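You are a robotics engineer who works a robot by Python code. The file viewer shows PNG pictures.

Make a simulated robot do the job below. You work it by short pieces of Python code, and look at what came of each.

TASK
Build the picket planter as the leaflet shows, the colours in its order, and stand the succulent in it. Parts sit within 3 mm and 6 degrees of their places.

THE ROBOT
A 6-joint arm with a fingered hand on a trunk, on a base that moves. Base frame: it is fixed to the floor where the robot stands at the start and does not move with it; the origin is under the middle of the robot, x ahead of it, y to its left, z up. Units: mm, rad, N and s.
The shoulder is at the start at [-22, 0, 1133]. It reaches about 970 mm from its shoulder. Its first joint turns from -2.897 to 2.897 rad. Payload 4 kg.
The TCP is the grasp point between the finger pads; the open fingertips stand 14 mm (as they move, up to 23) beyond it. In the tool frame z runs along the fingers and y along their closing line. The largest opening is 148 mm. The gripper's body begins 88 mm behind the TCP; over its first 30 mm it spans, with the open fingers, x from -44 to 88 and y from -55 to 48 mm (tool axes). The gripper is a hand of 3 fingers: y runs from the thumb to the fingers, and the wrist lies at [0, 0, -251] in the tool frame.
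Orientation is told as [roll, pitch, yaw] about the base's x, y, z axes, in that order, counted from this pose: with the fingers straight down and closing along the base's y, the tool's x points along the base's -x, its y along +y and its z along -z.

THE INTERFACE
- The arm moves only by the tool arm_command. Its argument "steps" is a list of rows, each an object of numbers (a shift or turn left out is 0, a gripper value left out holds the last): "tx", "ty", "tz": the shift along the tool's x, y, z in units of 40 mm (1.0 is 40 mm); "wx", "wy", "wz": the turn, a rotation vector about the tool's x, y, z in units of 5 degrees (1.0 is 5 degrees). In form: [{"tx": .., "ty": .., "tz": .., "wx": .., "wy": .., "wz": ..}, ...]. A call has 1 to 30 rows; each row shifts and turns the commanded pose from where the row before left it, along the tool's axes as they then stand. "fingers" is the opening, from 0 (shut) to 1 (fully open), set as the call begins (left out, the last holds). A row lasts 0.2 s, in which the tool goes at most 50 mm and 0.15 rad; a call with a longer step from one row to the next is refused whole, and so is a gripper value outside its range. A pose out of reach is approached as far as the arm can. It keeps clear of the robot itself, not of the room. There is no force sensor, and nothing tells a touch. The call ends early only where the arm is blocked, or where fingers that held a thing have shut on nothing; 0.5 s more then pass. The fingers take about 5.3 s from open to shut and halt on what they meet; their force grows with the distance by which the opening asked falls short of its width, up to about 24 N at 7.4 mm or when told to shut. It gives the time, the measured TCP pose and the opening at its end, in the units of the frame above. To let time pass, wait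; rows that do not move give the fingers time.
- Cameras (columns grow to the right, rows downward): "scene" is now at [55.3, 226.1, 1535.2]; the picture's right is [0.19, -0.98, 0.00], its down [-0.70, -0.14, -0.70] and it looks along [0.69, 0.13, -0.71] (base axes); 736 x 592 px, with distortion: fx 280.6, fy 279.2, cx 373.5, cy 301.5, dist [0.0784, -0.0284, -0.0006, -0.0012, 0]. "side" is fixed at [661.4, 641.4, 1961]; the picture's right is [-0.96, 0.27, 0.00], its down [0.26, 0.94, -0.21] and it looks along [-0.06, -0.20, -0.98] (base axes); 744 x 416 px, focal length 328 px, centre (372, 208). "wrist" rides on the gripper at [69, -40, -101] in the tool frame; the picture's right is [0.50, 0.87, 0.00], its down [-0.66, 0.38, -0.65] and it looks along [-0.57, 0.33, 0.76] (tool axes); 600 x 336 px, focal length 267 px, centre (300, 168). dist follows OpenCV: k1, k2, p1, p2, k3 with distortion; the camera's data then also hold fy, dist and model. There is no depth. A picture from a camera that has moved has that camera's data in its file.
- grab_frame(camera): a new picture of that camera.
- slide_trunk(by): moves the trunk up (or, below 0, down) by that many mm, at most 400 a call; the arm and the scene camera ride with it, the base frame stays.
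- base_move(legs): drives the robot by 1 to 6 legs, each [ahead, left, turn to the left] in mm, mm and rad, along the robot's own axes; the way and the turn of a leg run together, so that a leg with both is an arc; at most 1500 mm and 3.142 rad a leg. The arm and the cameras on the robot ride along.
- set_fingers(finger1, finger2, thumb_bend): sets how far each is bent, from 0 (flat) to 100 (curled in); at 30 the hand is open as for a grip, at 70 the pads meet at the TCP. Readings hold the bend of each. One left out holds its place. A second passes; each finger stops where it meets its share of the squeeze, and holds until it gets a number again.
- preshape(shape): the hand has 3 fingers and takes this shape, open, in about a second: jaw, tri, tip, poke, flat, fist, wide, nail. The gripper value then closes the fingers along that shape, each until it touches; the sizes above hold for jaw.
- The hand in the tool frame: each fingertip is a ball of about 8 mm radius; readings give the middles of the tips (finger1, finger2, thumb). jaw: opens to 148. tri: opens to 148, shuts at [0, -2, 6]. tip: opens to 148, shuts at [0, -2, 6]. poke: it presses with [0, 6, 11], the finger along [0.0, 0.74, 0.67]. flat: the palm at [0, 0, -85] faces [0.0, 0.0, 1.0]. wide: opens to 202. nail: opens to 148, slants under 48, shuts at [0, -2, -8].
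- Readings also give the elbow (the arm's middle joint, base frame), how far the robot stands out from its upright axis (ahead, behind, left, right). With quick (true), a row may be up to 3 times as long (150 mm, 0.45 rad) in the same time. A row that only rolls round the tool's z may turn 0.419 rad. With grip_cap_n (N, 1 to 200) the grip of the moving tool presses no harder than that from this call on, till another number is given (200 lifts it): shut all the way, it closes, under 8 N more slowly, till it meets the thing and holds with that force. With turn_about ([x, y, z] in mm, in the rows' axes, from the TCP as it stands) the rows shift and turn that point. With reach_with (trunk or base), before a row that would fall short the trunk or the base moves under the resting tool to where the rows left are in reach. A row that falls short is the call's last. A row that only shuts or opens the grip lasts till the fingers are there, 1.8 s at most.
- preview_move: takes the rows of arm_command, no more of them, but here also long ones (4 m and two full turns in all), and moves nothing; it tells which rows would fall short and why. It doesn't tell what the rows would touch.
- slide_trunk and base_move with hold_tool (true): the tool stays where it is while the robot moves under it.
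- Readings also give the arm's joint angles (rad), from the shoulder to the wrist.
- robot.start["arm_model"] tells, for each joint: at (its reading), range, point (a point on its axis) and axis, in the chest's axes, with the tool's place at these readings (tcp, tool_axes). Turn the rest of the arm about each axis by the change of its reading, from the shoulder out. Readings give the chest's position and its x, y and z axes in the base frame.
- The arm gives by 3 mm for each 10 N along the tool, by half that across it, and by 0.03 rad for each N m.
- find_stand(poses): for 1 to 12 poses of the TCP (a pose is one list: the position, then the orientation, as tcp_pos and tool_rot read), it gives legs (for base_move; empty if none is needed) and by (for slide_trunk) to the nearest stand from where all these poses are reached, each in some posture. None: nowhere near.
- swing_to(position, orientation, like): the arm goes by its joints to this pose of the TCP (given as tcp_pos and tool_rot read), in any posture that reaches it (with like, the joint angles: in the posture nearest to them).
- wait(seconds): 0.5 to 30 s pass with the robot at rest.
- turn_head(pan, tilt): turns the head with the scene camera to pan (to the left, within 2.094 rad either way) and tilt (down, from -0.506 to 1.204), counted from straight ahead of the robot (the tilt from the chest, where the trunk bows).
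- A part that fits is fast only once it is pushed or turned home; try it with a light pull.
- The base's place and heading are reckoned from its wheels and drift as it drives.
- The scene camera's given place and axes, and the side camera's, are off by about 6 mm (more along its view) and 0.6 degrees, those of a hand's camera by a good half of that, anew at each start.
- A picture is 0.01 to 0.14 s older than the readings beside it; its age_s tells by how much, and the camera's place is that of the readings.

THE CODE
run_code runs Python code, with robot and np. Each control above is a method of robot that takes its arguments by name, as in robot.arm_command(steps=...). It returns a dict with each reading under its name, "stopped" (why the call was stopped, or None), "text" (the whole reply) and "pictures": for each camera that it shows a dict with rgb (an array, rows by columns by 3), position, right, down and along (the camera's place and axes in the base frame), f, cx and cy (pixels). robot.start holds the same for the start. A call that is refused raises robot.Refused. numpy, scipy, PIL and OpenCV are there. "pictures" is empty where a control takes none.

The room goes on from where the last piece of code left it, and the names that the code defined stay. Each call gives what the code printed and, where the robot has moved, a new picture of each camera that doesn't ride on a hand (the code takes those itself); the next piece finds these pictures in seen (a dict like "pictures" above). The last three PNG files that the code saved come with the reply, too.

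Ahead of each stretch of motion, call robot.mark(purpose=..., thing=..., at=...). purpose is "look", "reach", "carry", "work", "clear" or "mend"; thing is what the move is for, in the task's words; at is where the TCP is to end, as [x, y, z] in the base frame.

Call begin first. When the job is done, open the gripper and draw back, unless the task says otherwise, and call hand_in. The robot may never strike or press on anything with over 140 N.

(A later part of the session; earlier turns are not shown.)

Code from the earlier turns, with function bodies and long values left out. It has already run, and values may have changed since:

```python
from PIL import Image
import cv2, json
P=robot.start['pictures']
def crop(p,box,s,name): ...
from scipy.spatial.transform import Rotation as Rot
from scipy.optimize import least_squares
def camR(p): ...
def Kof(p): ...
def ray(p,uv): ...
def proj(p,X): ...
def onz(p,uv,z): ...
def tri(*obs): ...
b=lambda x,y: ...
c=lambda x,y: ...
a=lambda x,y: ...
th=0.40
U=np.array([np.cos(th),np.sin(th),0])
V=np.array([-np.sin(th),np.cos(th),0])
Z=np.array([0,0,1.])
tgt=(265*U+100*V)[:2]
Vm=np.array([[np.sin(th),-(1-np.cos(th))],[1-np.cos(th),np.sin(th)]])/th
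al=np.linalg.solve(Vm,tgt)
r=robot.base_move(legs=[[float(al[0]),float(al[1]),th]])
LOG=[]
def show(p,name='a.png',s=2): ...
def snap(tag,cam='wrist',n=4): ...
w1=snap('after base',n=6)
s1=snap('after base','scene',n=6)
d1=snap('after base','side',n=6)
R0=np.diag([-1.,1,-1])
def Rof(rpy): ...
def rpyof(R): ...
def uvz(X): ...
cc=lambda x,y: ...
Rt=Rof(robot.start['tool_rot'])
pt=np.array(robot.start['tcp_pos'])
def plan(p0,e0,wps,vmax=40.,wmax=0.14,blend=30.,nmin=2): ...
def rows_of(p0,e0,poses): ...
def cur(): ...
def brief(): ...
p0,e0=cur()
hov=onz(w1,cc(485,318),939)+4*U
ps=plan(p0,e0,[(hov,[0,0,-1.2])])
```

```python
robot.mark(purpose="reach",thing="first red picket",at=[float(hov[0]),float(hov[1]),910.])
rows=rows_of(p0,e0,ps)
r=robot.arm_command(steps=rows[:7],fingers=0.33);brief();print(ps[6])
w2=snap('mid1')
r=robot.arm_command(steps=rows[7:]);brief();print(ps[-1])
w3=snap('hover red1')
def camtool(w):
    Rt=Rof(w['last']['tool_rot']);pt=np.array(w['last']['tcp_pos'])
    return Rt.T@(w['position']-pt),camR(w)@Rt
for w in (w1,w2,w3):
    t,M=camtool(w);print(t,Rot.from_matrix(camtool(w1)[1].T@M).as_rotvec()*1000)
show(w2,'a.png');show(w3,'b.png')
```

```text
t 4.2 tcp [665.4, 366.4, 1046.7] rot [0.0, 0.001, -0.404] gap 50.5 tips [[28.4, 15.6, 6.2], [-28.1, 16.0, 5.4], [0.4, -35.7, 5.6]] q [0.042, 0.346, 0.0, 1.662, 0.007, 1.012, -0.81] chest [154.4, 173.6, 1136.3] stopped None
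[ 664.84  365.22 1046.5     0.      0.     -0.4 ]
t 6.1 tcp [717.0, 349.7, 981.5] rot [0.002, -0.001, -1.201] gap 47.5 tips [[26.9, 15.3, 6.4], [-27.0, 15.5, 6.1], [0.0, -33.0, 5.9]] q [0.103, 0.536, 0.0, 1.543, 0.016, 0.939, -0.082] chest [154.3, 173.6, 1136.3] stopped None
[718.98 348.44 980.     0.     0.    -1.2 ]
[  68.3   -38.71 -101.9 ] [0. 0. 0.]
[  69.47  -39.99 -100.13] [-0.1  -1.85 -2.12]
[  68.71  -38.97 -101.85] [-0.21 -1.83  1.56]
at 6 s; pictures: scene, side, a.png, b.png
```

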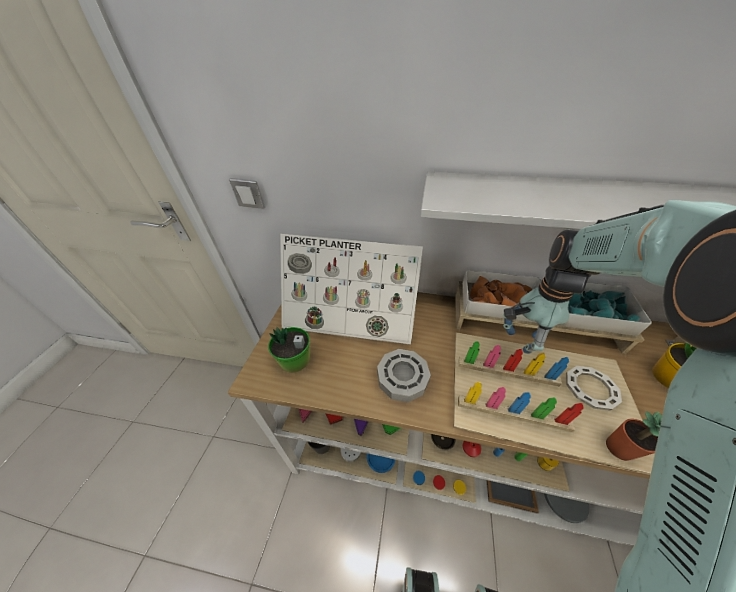

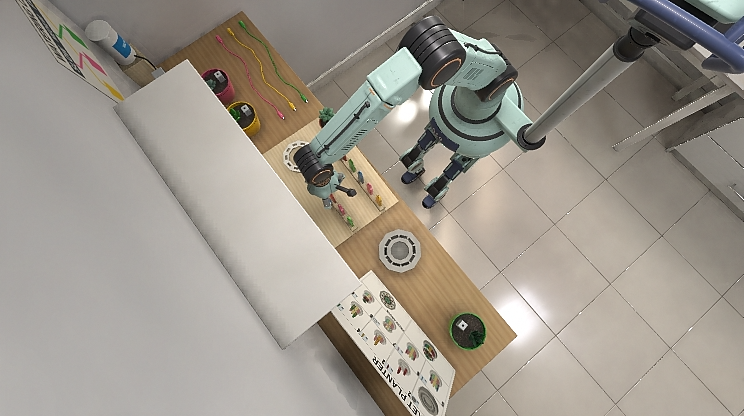

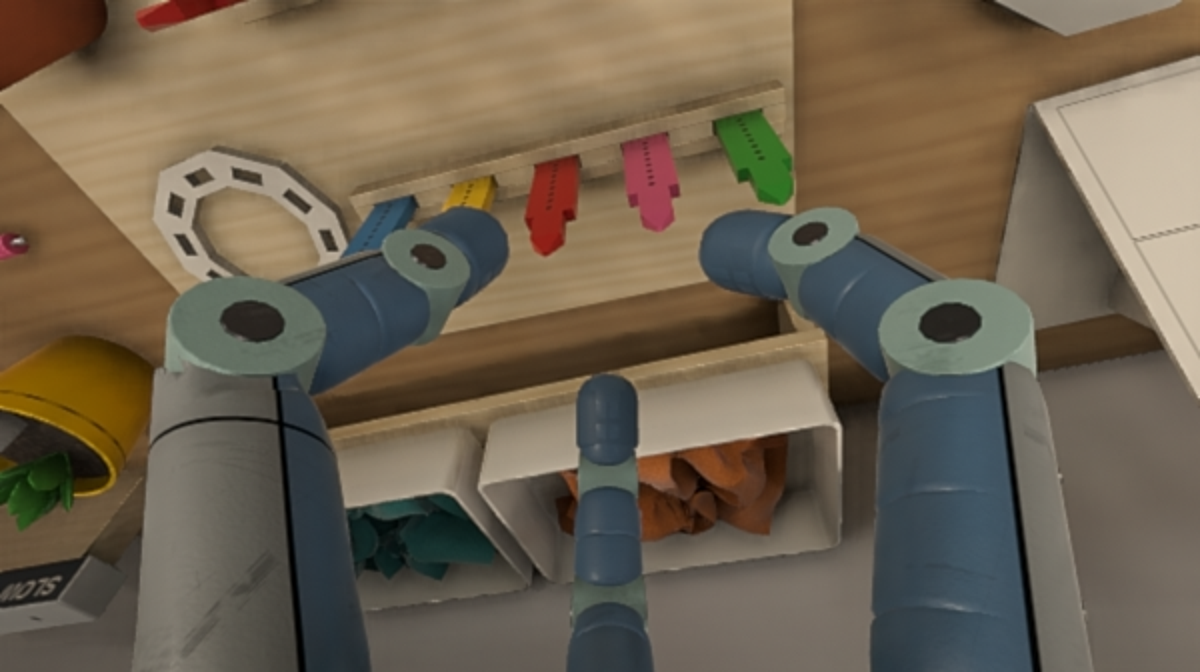

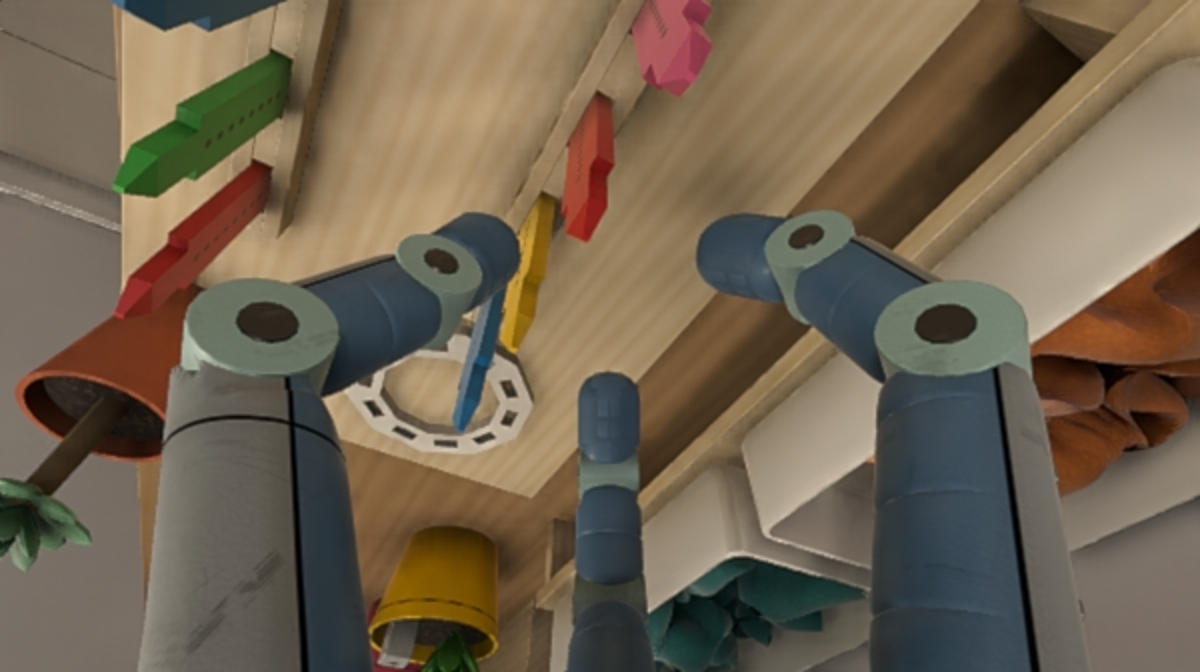

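```python
w0=dict(P['wrist']);w0['last']=robot.start;w0['tag']='start'
def gcrop(p,box,s,name=None,pts=None,lines=None,gam=1.0):
    im=Image.fromarray(p['rgb']).crop(box)
    im=np.array(im.resize((int(im.width*s),int(im.height*s)),Image.BICUBIC))
    if gam!=1: im=(255*(im/255.)**gam).astype(np.uint8)
    f=lambda q:tuple(int(round(16*((v-o)*s-.5))) for v,o in zip(np.clip(q,-3000,3000),box[:2]))
    if lines is not None:
        for l in lines: cv2.line(im,f(l[0]),f(l[1]),l[2] if len(l)>2 else (0,255,255),1,cv2.LINE_AA,4)
    if pts is not None:
        for q in pts: cv2.circle(im,f(q),24,(255,255,255),-1,cv2.LINE_AA,4)
    if name: Image.fromarray(im).save(name)
    return im
gcrop(w3,(40,0,180,170),7,'a.png',gam=.75)
gcrop(w3,(215,0,375,230),6,'b.png',gam=.75)
gcrop(w2,(250,30,410,140),9,'c.png',gam=.75);
```

```text
at 6 s; pictures: a.png, b.png, c.png
```

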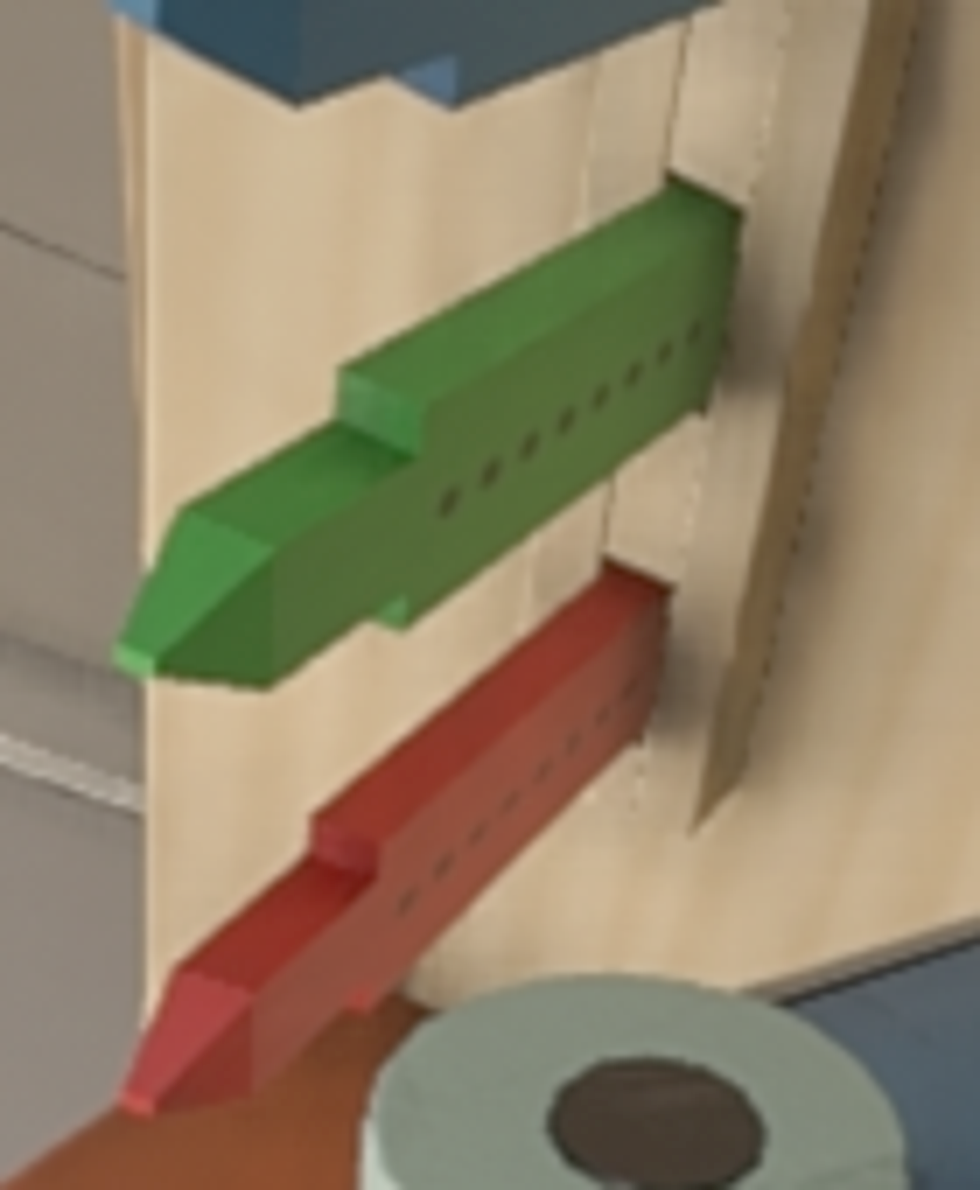

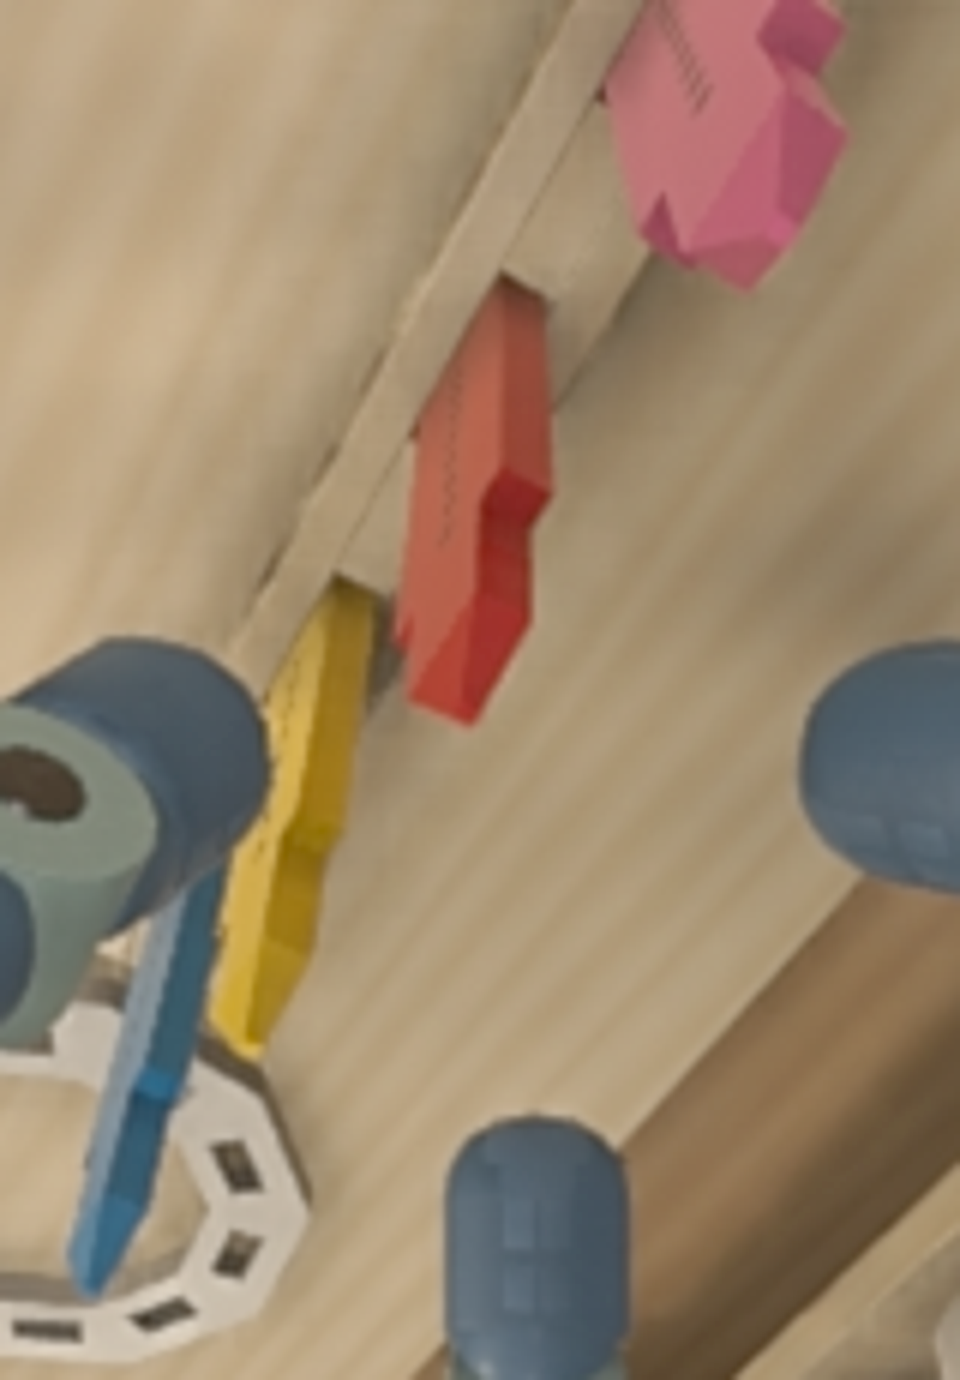

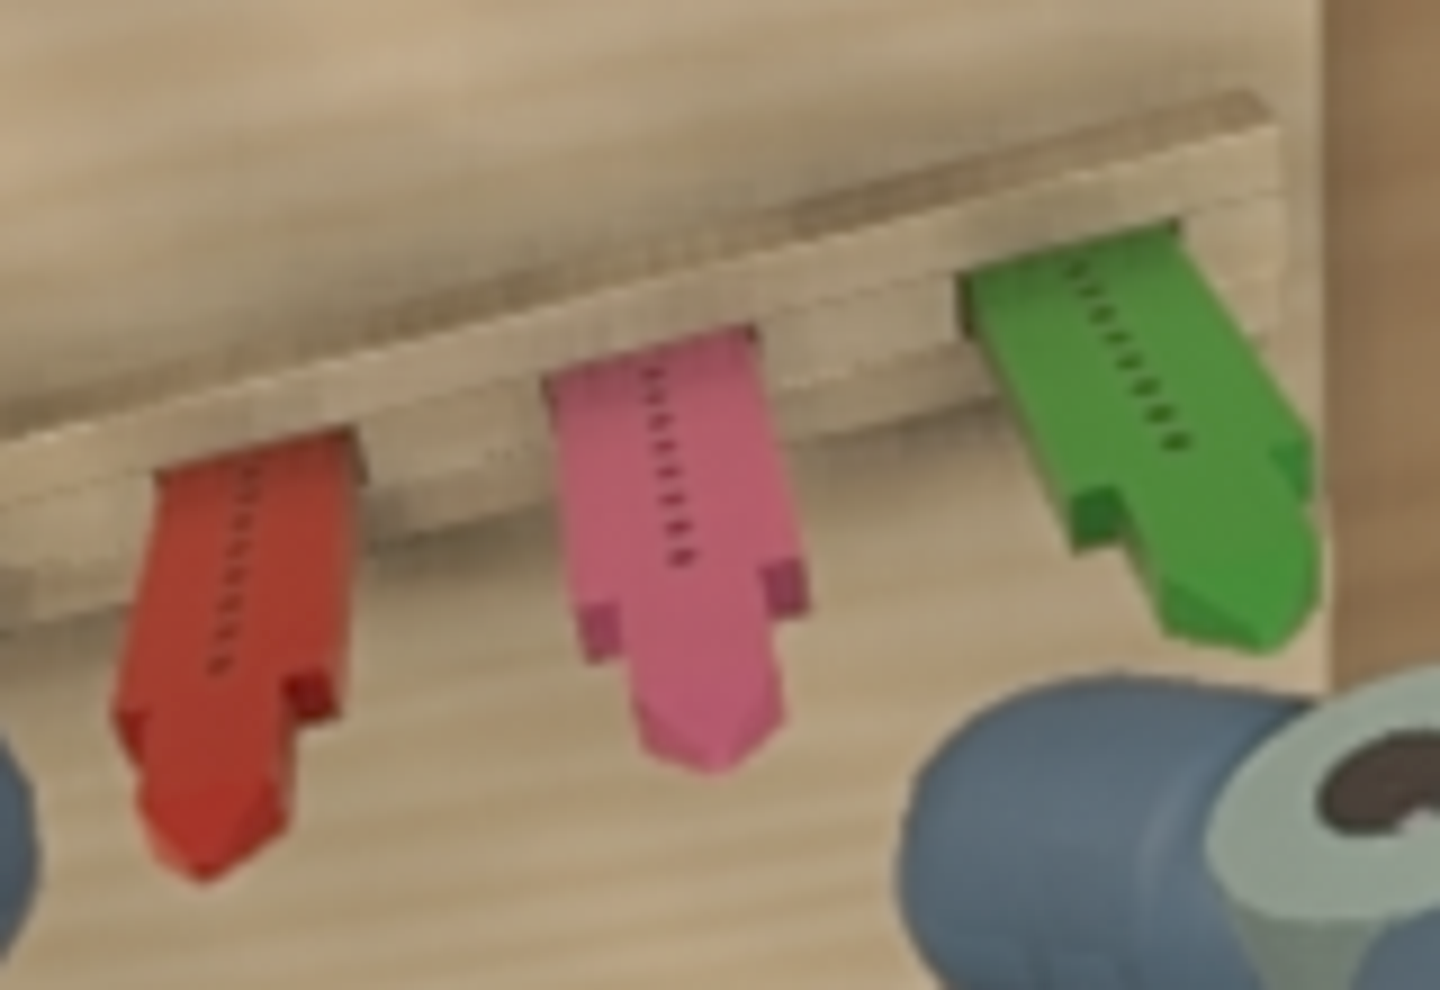

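```python
CT=np.array([69.1,-39.9,-101.3])
def nomcam():
    rt=np.array([.5,np.sqrt(3)/2,0]);al=np.array([-0.5667,0.3272,0.7562]);al-=rt*(al@rt);al/=np.linalg.norm(al)
    return np.array([rt,np.cross(al,rt),al])
CM=nomcam()
def toolfromcam(w):
    Rt=camR(w).T@CM; return np.array(w['position'])-Rt@CT,Rt
np.set_printoptions(precision=4)
for w in (w0,w1,w2,w3):
    p,R=toolfromcam(w);print(p.round(1),rpyof(R),w['last']['tcp_pos'],w['last']['tool_rot'])
np.set_printoptions(precision=2)
def corr(w,cal,dv=np.zeros(6)):
    p,R=toolfromcam(w)
    R=Rot.from_rotvec(dv[3:]*1e-3).as_matrix()@R;p=p+dv[:3]
    M=CM@Rot.from_rotvec(cal[3:6]*1e-3).as_matrix().T@R.T
    q=dict(w);q['position']=p+R@(CT+cal[:3]);q['right'],q['down'],q['along']=M;q['tp']=p;q['tR']=R
    return q
A_=lambda x,y:(40+x/7,y/7);B_=lambda x,y:(215+x/6,y/6);C_=lambda x,y:(250+x/9,30+y/9);D_=lambda x,y:(80+x/4,y/4)
obs=[]
def add(vi,pk,f,L):
    for k,xy in L: obs.append((vi,pk,k,np.array(f(*xy))))
add(2,'Gf',A_,[('s+-',(343,368)),('s++',(428,403)),('i+-',(335,418)),('i++',(420,458)),('t+-',(180,507)),('t++',(274,548)),('t-+',(272,688)),('s-+',(404,630)),('p',(135,662))])
add(2,'Rf',A_,[('s+-',(314,817)),('s++',(380,845)),('t+-',(176,970)),('t++',(249,1000)),('t-+',(250,1098)),('p',(140,1106)),('s-+',(365,1012))])
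add(2,'Rb',B_,[('s+-',(503,467)),('s++',(552,492)),('i+-',(482,510)),('t+-',(477,597)),('t++',(531,622)),('t--',(408,697)),('p',(466,718)),('s--',(396,632))])
add(2,'Pb',B_,[('s++',(846,30)),('i+-',(758,40)),('t+-',(781,90)),('t++',(848,132)),('t--',(680,253)),('t-+',(748,292)),('p',(783,232)),('s--',(642,240))])
add(1,'Rb',C_,[('s--',(112,712)),('s+-',(330,668)),('s++',(340,718)),('i+-',(283,678)),('p',(203,872))])
add(1,'Pb',C_,[('s--',(575,608)),('s-+',(588,664)),('s+-',(802,557)),('s++',(810,612)),('i+-',(760,567)),('t++',(786,720)),('t-+',(642,752)),('p',(715,765))])
add(1,'Gb',C_,[('s--',(1068,497)),('s-+',(1075,552)),('i--',(1117,486)),('s+-',(1312,440)),('t--',(1162,580)),('t-+',(1166,635)),('p',(1265,645))])
add(0,'Rb',D_,[('s++',(556,308)),('s--',(475,261)),('t++',(520,328)),('p',(487,320))])
add(0,'Pb',D_,[('s++',(718,397)),('s-+',(644,355)),('t++',(694,421)),('p',(668,417))])
add(0,'Gb',D_,[('s-+',(796,438)),('p',(835,501))])
names=['Gf','Rf','Rb','Pb','Gb']
def kp(k,sh):
    w,t,wt,h1,h2=sh
    if k=='p':return np.array([0,0,h2])
    sa=1 if k[1]=='+' else -1;sn=1 if k[2]=='+' else -1
    return np.array([sn*t/2,sa*(w if k[0]=='s' else wt)/2,h1 if k[0]=='t' else 0])
views=[w1,w2,w3]
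def res(x):
    cal=x[:6];sh=x[6:11];z=x[11];yaw=x[12];xy=x[13:23].reshape(-1,2)
    cs=[corr(w,cal) for w in views];R=Rot.from_euler('z',yaw).as_matrix()
    o=[(proj(cs[vi],np.r_[xy[names.index(pk)],z]+R@kp(k,sh))-uv)/.4 for vi,pk,k,uv in obs]
    return np.r_[np.ravel(o),cal[:3]/2.5,cal[3:]/5]
x0=np.r_[np.zeros(6),26,7,16,20,30,910,.3675,625,255,644,205,715,347,696,396,676,446]
so=least_squares(res,x0);print(so.x,np.sqrt(np.diag(np.linalg.inv(so.jac.T@so.jac))),np.sqrt(np.mean(so.fun**2))*.4,sep='\n')
CAL=so.x[:6].copy()
```

```text
[ 450.    17.2 1114.7] [-0.0019 -0.0015  0.0013] [450.9, 16.1, 1113.6] [0.001, 0.0, 0.0]
[ 611.   383.1 1113.4] [-0.0017  0.0014  0.3979] [610.7, 382.0, 1113.0] [0.0, 0.0, 0.399]
[ 664.7  366.2 1045.2] [-0.0018  0.0042 -0.4072] [665.4, 366.4, 1046.7] [0.0, 0.001, -0.404]
[717.7 349.9 981.8] [ 0.0001  0.0022 -1.2005] [717.0, 349.7, 981.5] [0.002, -0.001, -1.201]
[  1.21  -3.21  -0.32  -5.15  -2.52   9.99  24.43   6.46  14.52  21.19  32.16 911.86   0.36 619.29 254.57 637.38 205.28 713.88 344.49 695.82 393.16 677.91
 441.55]
[0.77 0.71 2.5  2.04 2.37 4.06 0.19 0.09 0.14 0.19 0.25 2.7  0.01 0.36 0.7  0.45 1.08 0.47 0.39 0.51 0.48 0.66 0.63]
0.5729529741150216
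at 6 s; pictures: none, as the robot has not moved
```

```python
from scipy.spatial import ConvexHull
from scipy.ndimage import map_coordinates
def rect(t,w,z): return np.array([[-t/2,-w/2,z],[t/2,-w/2,z],[t/2,w/2,z],[-t/2,w/2,z]])
def picket_model(sh,L=66,bottom=False):
    w,t,wt,h1,h2,tw,tt=sh
    b0,b1,t0,t1,t2=rect(t,w,-L),rect(t,w,0),rect(t,wt,0),rect(t,wt,h1),rect(tt,tw,h2)
    E=[]
    for i in range(4):
        j=(i+1)%4
        E+=[(b0[i],b1[i]),(t0[i],t1[i]),(t1[i],t2[i]),(b1[i],t0[i]),(t1[i],t1[j]),(t2[i],t2[j])]
        if i%2==0:E+=[(b1[i],b1[j])]
        if bottom:E+=[(b0[i],b0[j])]
    return np.array(E),[np.r_[b0,b1],np.r_[t0,t1,t2]]
def hulleq(v): return np.unique(ConvexHull(v).equations.round(6),axis=0)
def hit(o,X,eqs,eps=0.05,tmax=1.0):
    """rays o->X pass through one of the convex bodies (shrunk by eps) before tmax"""
    d=X-o;out=np.zeros(len(X),bool)
    for eq in eqs:
        n=eq[:,:3];c=eq[:,3]+eps
        num=-(n@o+c)[None,:];den=d@n.T;den[np.abs(den)<1e-12]=1e-12
        t=num/den
        lo=np.where(den<0,t,-1e9).max(1);hi=np.where(den>0,t,1e9).min(1)
        out|=(np.maximum(lo,0)<np.minimum(hi,tmax))
    return out
def fmask(w,cal):
    m=np.zeros(w['rgb'].shape[:2],np.uint8)
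    if w.get('cam','wrist')!='wrist':return m
    c=corr(w,cal)
    for tip in w['last']['fingertips']:
        tip=np.array(tip);i=[list(x) for x in w['last']['fingertips']].index(list(tip))
        e=np.array([[.866,.5,0],[-.866,.5,0],[0,-1,0]][i]);rr=tip@e
        k2=e*np.interp(rr,[10,33,82],[40,54,71])+Z*(np.interp(rr,[10,33,82],[-26,-32,-36])+tip[2]-6);k1=tip*.62+k2*.38+2*e;k3=e*35-85*Z
        for a_,b_,ra,rb in((tip,k1,9.2,10.5),(k1,k2,10.5,12.5),(k2,k3,12.5,12)):
            for t in np.linspace(0,1,14):
                X=c['tp']+c['tR']@(a_+(b_-a_)*t);dep=(X-c['position'])@c['along']
                if dep<15:continue
                uv=proj(c,X);cv2.circle(m,(int(uv[0]),int(uv[1])),int((ra+(rb-ra)*t)*c['f']/dep+1.5),1,-1)
    return m
def samples(c,Ew,own,others,mask,step=2.0,sil=True,marg=1.2):
    """sample (edge index, t) on visible edges"""
    I=[];T=[]
    dep=(Ew-c['position'])@np.array(c['along'])
    A=proj(c,Ew[:,0]);B=proj(c,Ew[:,1]);Ls=np.linalg.norm(A-B,axis=1)
    for i,l in enumerate(Ls):
        if l<2*marg+.3 or l>900 or dep[i].min()<10:continue
        n=max(1,int((l-2*marg)/step)+1)
        ts=np.array([.5]) if n==1 else np.linspace(marg/l,1-marg/l,n)
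        I+=[i]*n;T+=list(ts)
    I=np.array(I,int);T=np.array(T)
    if len(I)==0:return I,T,np.zeros((0,2)),np.zeros((0,2))
    X=Ew[I,0]+(Ew[I,1]-Ew[I,0])*T[:,None];uv=proj(c,X)
    d=(B-A)[I]/Ls[I,None];N=np.c_[-d[:,1],d[:,0]]
    H,W=mask.shape
    ok=(uv[:,0]>3)&(uv[:,0]<W-3)&(uv[:,1]>3)&(uv[:,1]<H-3)
    ok&=mask[np.clip(uv[:,1].astype(int),0,H-1),np.clip(uv[:,0].astype(int),0,W-1)]==0
    o=np.array(c['position'])
    ok&=~hit(o,X,own)
    if others: ok&=~hit(o,X,others,eps=-1.0)
    if sil:
        dp=((X-o)@np.array(c['along'])/c['f'])[:,None]
        off=(N[:,:1]*np.array(c['right'])+N[:,1:]*np.array(c['down']))*dp*.15
        h1=hit(o,X+off,own,0,9);h2=hit(o,X-off,own,0,9)
        ok&=h1^h2; N=np.where(h1[:,None],-N,N)
    return I[ok],T[ok],uv[ok],N[ok]
def feat(w,mode):
    key='f_'+mode
    if key not in w:
        lab=cv2.cvtColor(w['rgb'].astype(np.float32)/255,cv2.COLOR_RGB2Lab)
        w[key]=lab*np.array({'col':[.7,1,1],'lum':[1,.5,.5]}[mode],np.float32)
    return w[key]
def search(F,uv,N,rng,thr=3.0):
    s=np.arange(-rng-.5,rng+.51,.25)
    Pn=uv[:,None,:]+N[:,None,:]*s[None,:,None]
    v=np.stack([map_coordinates(F[...,k],[Pn[...,1]-.5,Pn[...,0]-.5],order=1,mode='nearest') for k in range(F.shape[2])],-1)
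    g=np.linalg.norm(v[:,4:]-v[:,:-4],axis=2);sm=s[2:-2]
    j=np.argmax(g*np.exp(-.5*(sm/(rng*1.1))**2),1)
    gm=g[np.arange(len(j)),j]
    wgt=np.maximum(g-.6*gm[:,None],0)*(np.abs(sm[None,:]-sm[j][:,None])<=1.01)
    off=(wgt*sm).sum(1)/(wgt.sum(1)+1e-9)
    ok=(gm>thr)&(j>0)&(j<len(sm)-1)
    return uv+N*off[:,None],ok
def Tr(E,pose): return E@Rot.from_euler('xyz',pose[3:6]).as_matrix().T+pose[:3]
SH=np.array([24.2,6.3,14.3,21,32,2.5,2.5])
ya=0.36;an=np.array([-np.sin(ya),np.cos(ya),0]);nn=np.array([np.cos(ya),np.sin(ya),0])
PK={}
for i,n in enumerate(['Bb','Yb','Rb','Pb','Gb']):PK[n]=np.r_[np.array([713.9,344.5,911.8])+an*52*(i-2),0,0,ya]
for i,n in enumerate(['Rf','Gf','Bf','Pf','Yf']):PK[n]=np.r_[np.array([637.5,205.6,911.8])+an*52*i,0,0,ya]
views=[w1,w2,w3];names=list(PK)
x=np.r_[CAL,SH,np.zeros(6*len(views)),np.ravel([PK[n] for n in names])];xi=x.copy()
def unpack(x):
    nv=len(views);return x[:6],x[6:13],x[13:13+6*nv].reshape(-1,6),x[13+6*nv:].reshape(-1,6)
for rng in (3,2,1.5):
    cal,sh,dv,pk=unpack(x);E,parts=picket_model(sh,60);M=[]
    eqs=[[hulleq(Tr(p,q)) for p in parts] for q in pk]
    for vi,w in enumerate(views):
        c=corr(w,cal,dv[vi]);m=fmask(w,cal)
        for k in range(len(names)):
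            I,T,uv,N=samples(c,Tr(E,pk[k]),eqs[k],sum(eqs[:k]+eqs[k+1:],[]),m)
            if len(I)<3:continue
            q,ok=search(feat(w,'col'),uv,N,rng);M.append((vi,k,I[ok],T[ok],q[ok],N[ok]))
    def res(x):
        cal,sh,dv,pk=unpack(x);E,_=picket_model(sh,60);cs=[corr(w,cal,d) for w,d in zip(views,dv)];o=[]
        for vi,k,I,T,q,N in M:
            X=Tr(E[I,0]+(E[I,1]-E[I,0])*T[:,None],pk[k]);e=((proj(cs[vi],X)-q)*N).sum(1)/.4
            o.append(np.sign(e)*np.sqrt(np.log1p(e*e)))
        return np.r_[np.concatenate(o),cal[:3]/2.5,cal[3:]/6,(dv[:,:3]/.5).ravel(),(dv[:,3:]/1.7).ravel(),(pk[:,3:5]/.015).ravel(),(pk[:,5]-pk[:,5].mean())/.012,(pk[:,2]-pk[:,2].mean())/.1,(x-xi)/30]
    so=least_squares(res,x,x_scale='jac',max_nfev=15);x=so.x
    print(rng,sum(len(m[2]) for m in M),np.median(np.abs(so.fun[:sum(len(m[2]) for m in M)]))*.4)
cal,sh,dv,pk=unpack(x);np.set_printoptions(precision=3);print(cal,sh,dv,sep='\n');
for n,q in zip(names,pk):print(n,q)
def overlay(w,c,items,box,s,name,pts=None,gam=.8):
    L=[]
    alleq=sum([[hulleq(Tr(p,q)) for p in parts] for E,parts,q in items],[])
    for E,parts,q in items:
        for e in Tr(E,q):
            X=e[0]+(e[1]-e[0])*np.linspace(0,1,9)[:,None]
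            if ((X-c['position'])@np.array(c['along'])).min()<10:continue
            h=hit(np.array(c['position']),(X[1:]+X[:-1])/2,alleq);uv=proj(c,X)
            L+=[(uv[i],uv[i+1]) for i in range(8) if not h[i]]
    return gcrop(w,box,s,name,pts=pts,lines=L,gam=gam)
E,parts=picket_model(sh,66)
overlay(w3,corr(w3,cal,dv[2]),[(E,parts,q) for q in pk],(40,0,380,230),4.5,'a.png')
overlay(w2,corr(w2,cal,dv[1]),[(E,parts,q) for q in pk],(160,30,410,140),6,'b.png')
im=w3['rgb'].copy();im[fmask(w3,cal)>0,0]=200;Image.fromarray(im).save('c.png')
```

```text
3 853 0.1028098321934637
2 844 0.09535592076049826
1.5 836 0.09607656107055962
[ 0.302 -2.697  0.041 -0.032 -1.026  2.109]
[24.369  6.862 14.585 20.811 32.898  0.57   2.18 ]
[[-0.018 -0.038 -0.464  0.556  0.255 -0.327]
 [ 0.143 -0.054  0.983 -0.917  0.099  0.662]
 [-0.126  0.092 -0.521  0.29  -0.299 -0.396]]
Bb [750.019 248.111 912.544   0.004  -0.001   0.358]
Yb [731.722 296.249 912.573  -0.003  -0.005   0.339]
Rb [713.538 344.649 912.52   -0.006  -0.006   0.35 ]
Pb [695.309 392.876 912.586   0.001   0.005   0.354]
Gb [677.337 441.348 912.531   0.01   -0.013   0.345]
Rf [638.679 206.038 912.544  -0.007   0.006   0.358]
Gf [620.404 254.509 912.556  -0.      0.002   0.361]
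Bf [602.255 302.714 912.55   -0.003   0.002   0.353]
Pf [582.545 351.6   912.551  -0.     -0.      0.354]
Yf [565.858 399.441 912.553  -0.005  -0.003   0.364]
at 6 s; pictures: a.png, b.png, c.png
```

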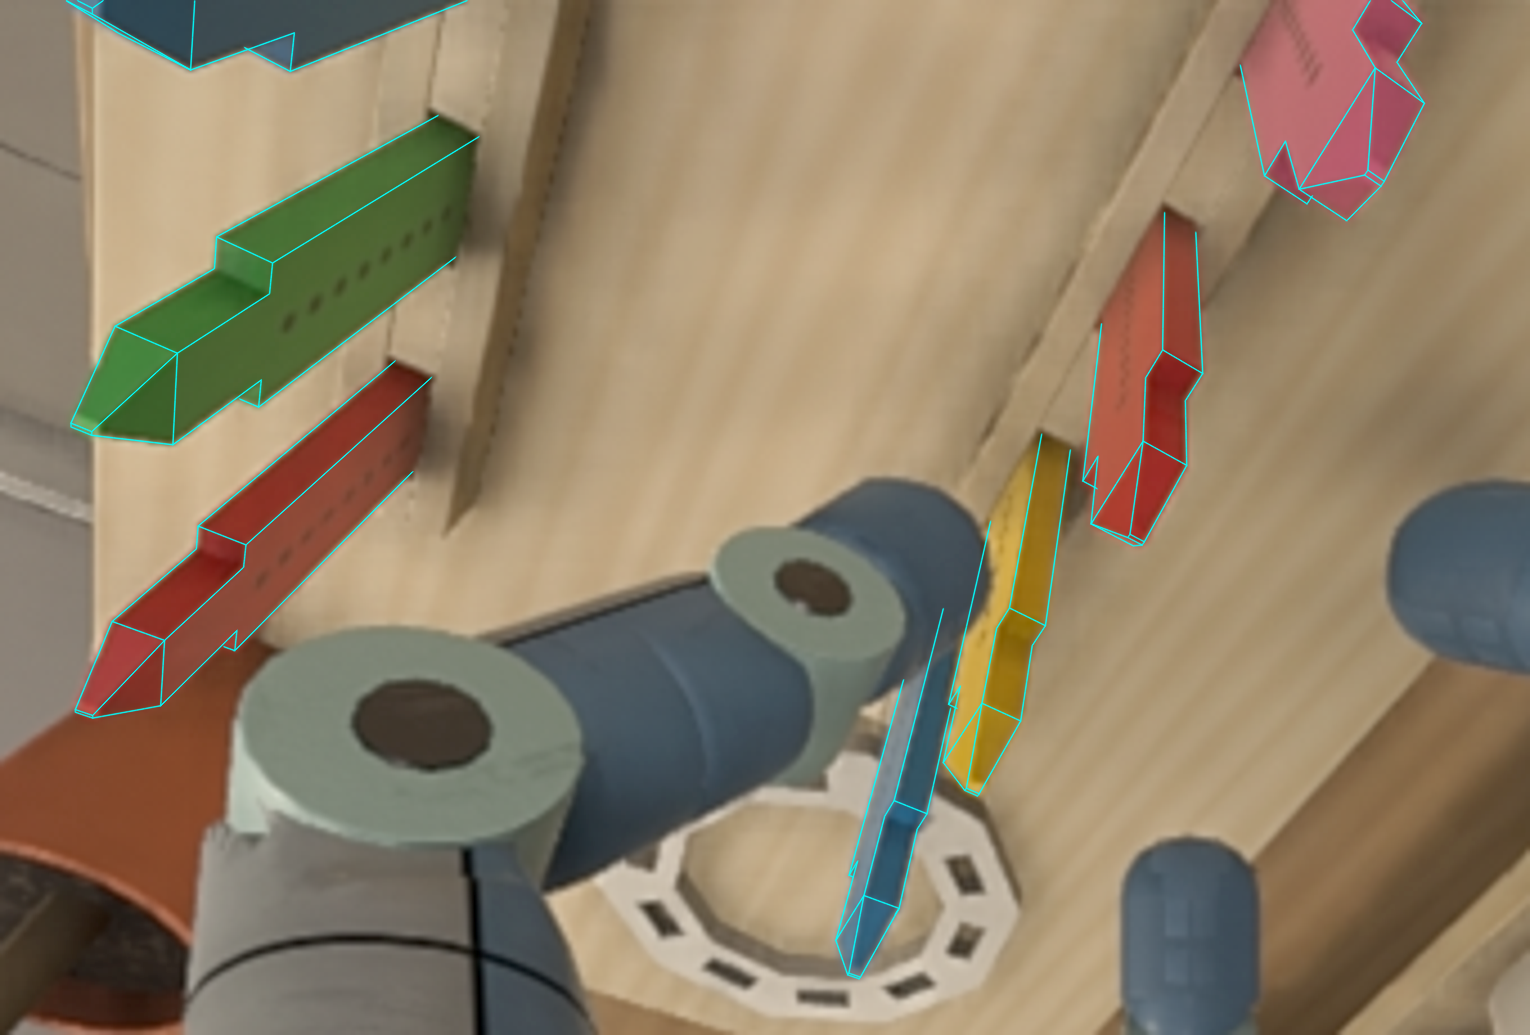

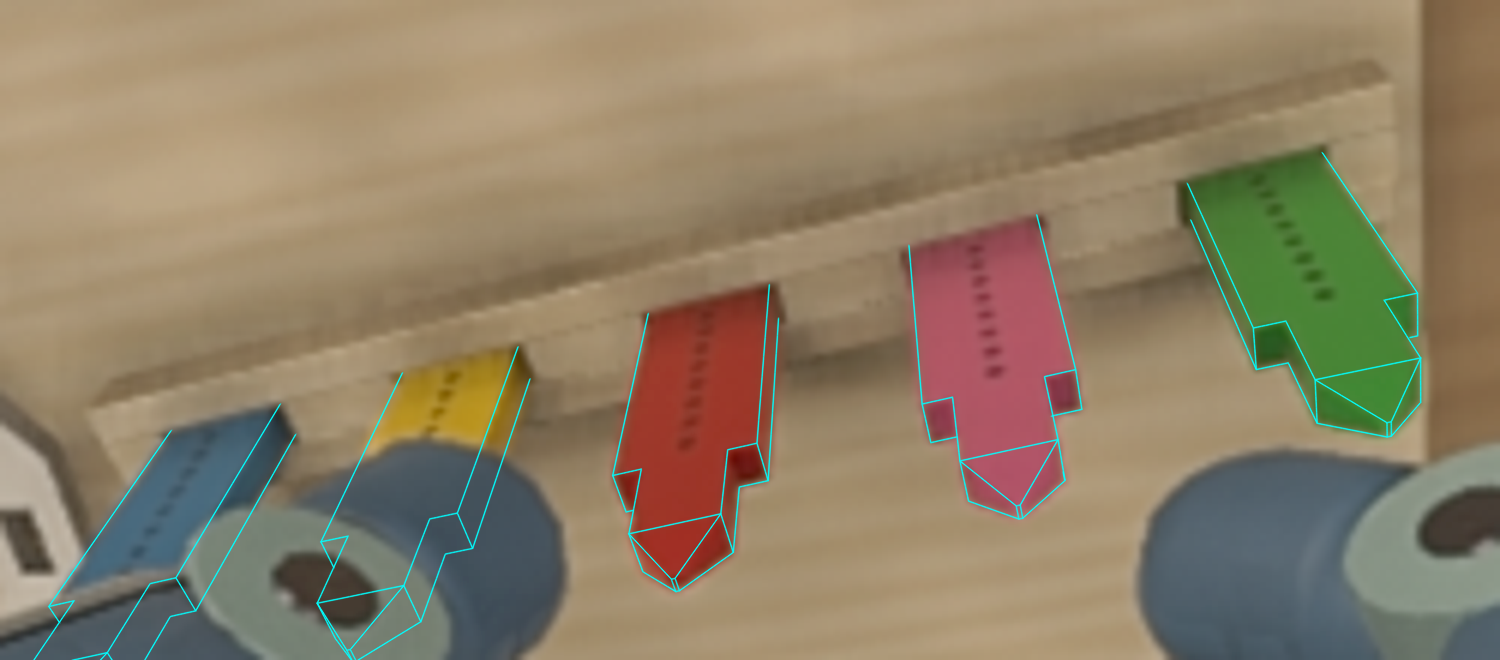

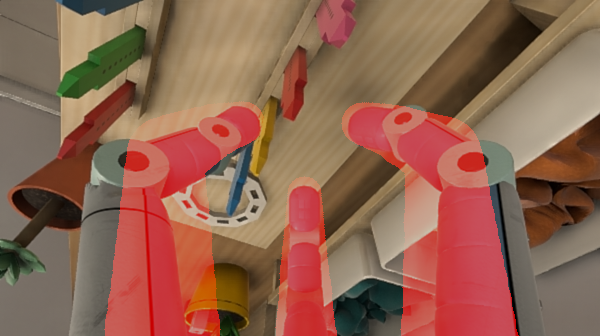

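```python
CAL=cal.copy();SH=np.array([24.3,6.8,14.5,21,32.5,1.2,2.2]);DV1=dv.copy()
for n,q in zip(names,pk):PK[n]=q.copy()
PK['Pf'][:2]=(PK['Bf'][:2]+PK['Yf'][:2])/2
def tipcirc(w,cal,rad=8):
    c=corr(w,cal);L=[]
    for tip in w['last']['fingertips']:
        X=c['tp']+c['tR']@np.array(tip);d=X-c['position'];d/=np.linalg.norm(d)
        e1=np.cross(d,c['down']);e1/=np.linalg.norm(e1);e2=np.cross(d,e1);t=np.linspace(0,2*np.pi,41)
        uv=proj(c,X+rad*(np.cos(t)[:,None]*e1+np.sin(t)[:,None]*e2));L+=[(uv[i],uv[i+1]) for i in range(40)]
    return L
gcrop(w3,(190,90,440,250),6,'a.png',lines=tipcirc(w3,CAL),gam=.8)
gcrop(w1,(60,30,560,290),3,'b.png',lines=tipcirc(w1,CAL),gam=.8)
def rz(a): return Rot.from_euler('z',a).as_matrix()
def poly(ap,z,n=10):
    a=(np.arange(n)+.5)*2*np.pi/n;R=ap/np.cos(np.pi/n);return np.c_[R*np.cos(a),R*np.sin(a),np.full(n,z)]
def loop(Pn): return [(Pn[i],Pn[(i+1)%len(Pn)]) for i in range(len(Pn))]
def base_model(bs,h=30):
    ao,ai,rs,sw,st=bs
    E=loop(poly(ao,0))+loop(poly(ai,0))
    for k in range(10):E+=loop((rect(st,sw,0)+[rs,0,0])@rz(k*np.pi/5).T)
    return np.array(E),[np.r_[poly(ao,0),poly(ao,-h)]]
def ortho(w,c,cen,z,half=85,s=6,gam=.8):
    g=(np.arange(2*half*s)+.5)/s-half
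    Y,X=np.meshgrid(-g,-g) # up = +x, left = +y
    uv=proj(c,np.c_[X.ravel()+cen[0],Y.ravel()+cen[1],np.full(X.size,z)]).astype(np.float32)-.5
    im=cv2.remap(w['rgb'],uv[:,0].reshape(X.shape),uv[:,1].reshape(X.shape),cv2.INTER_CUBIC)
    return (255*(im/255.)**gam).astype(np.uint8)
c1=corr(w1,CAL,DV1[0]);cen=onz(c1,cc(1350,440),854);print(cen)
Image.fromarray(ortho(w1,c1,cen,854)).save('c.png')
```

```text
[542.357 579.892 854.   ]
at 6 s; pictures: a.png, b.png, c.png
```

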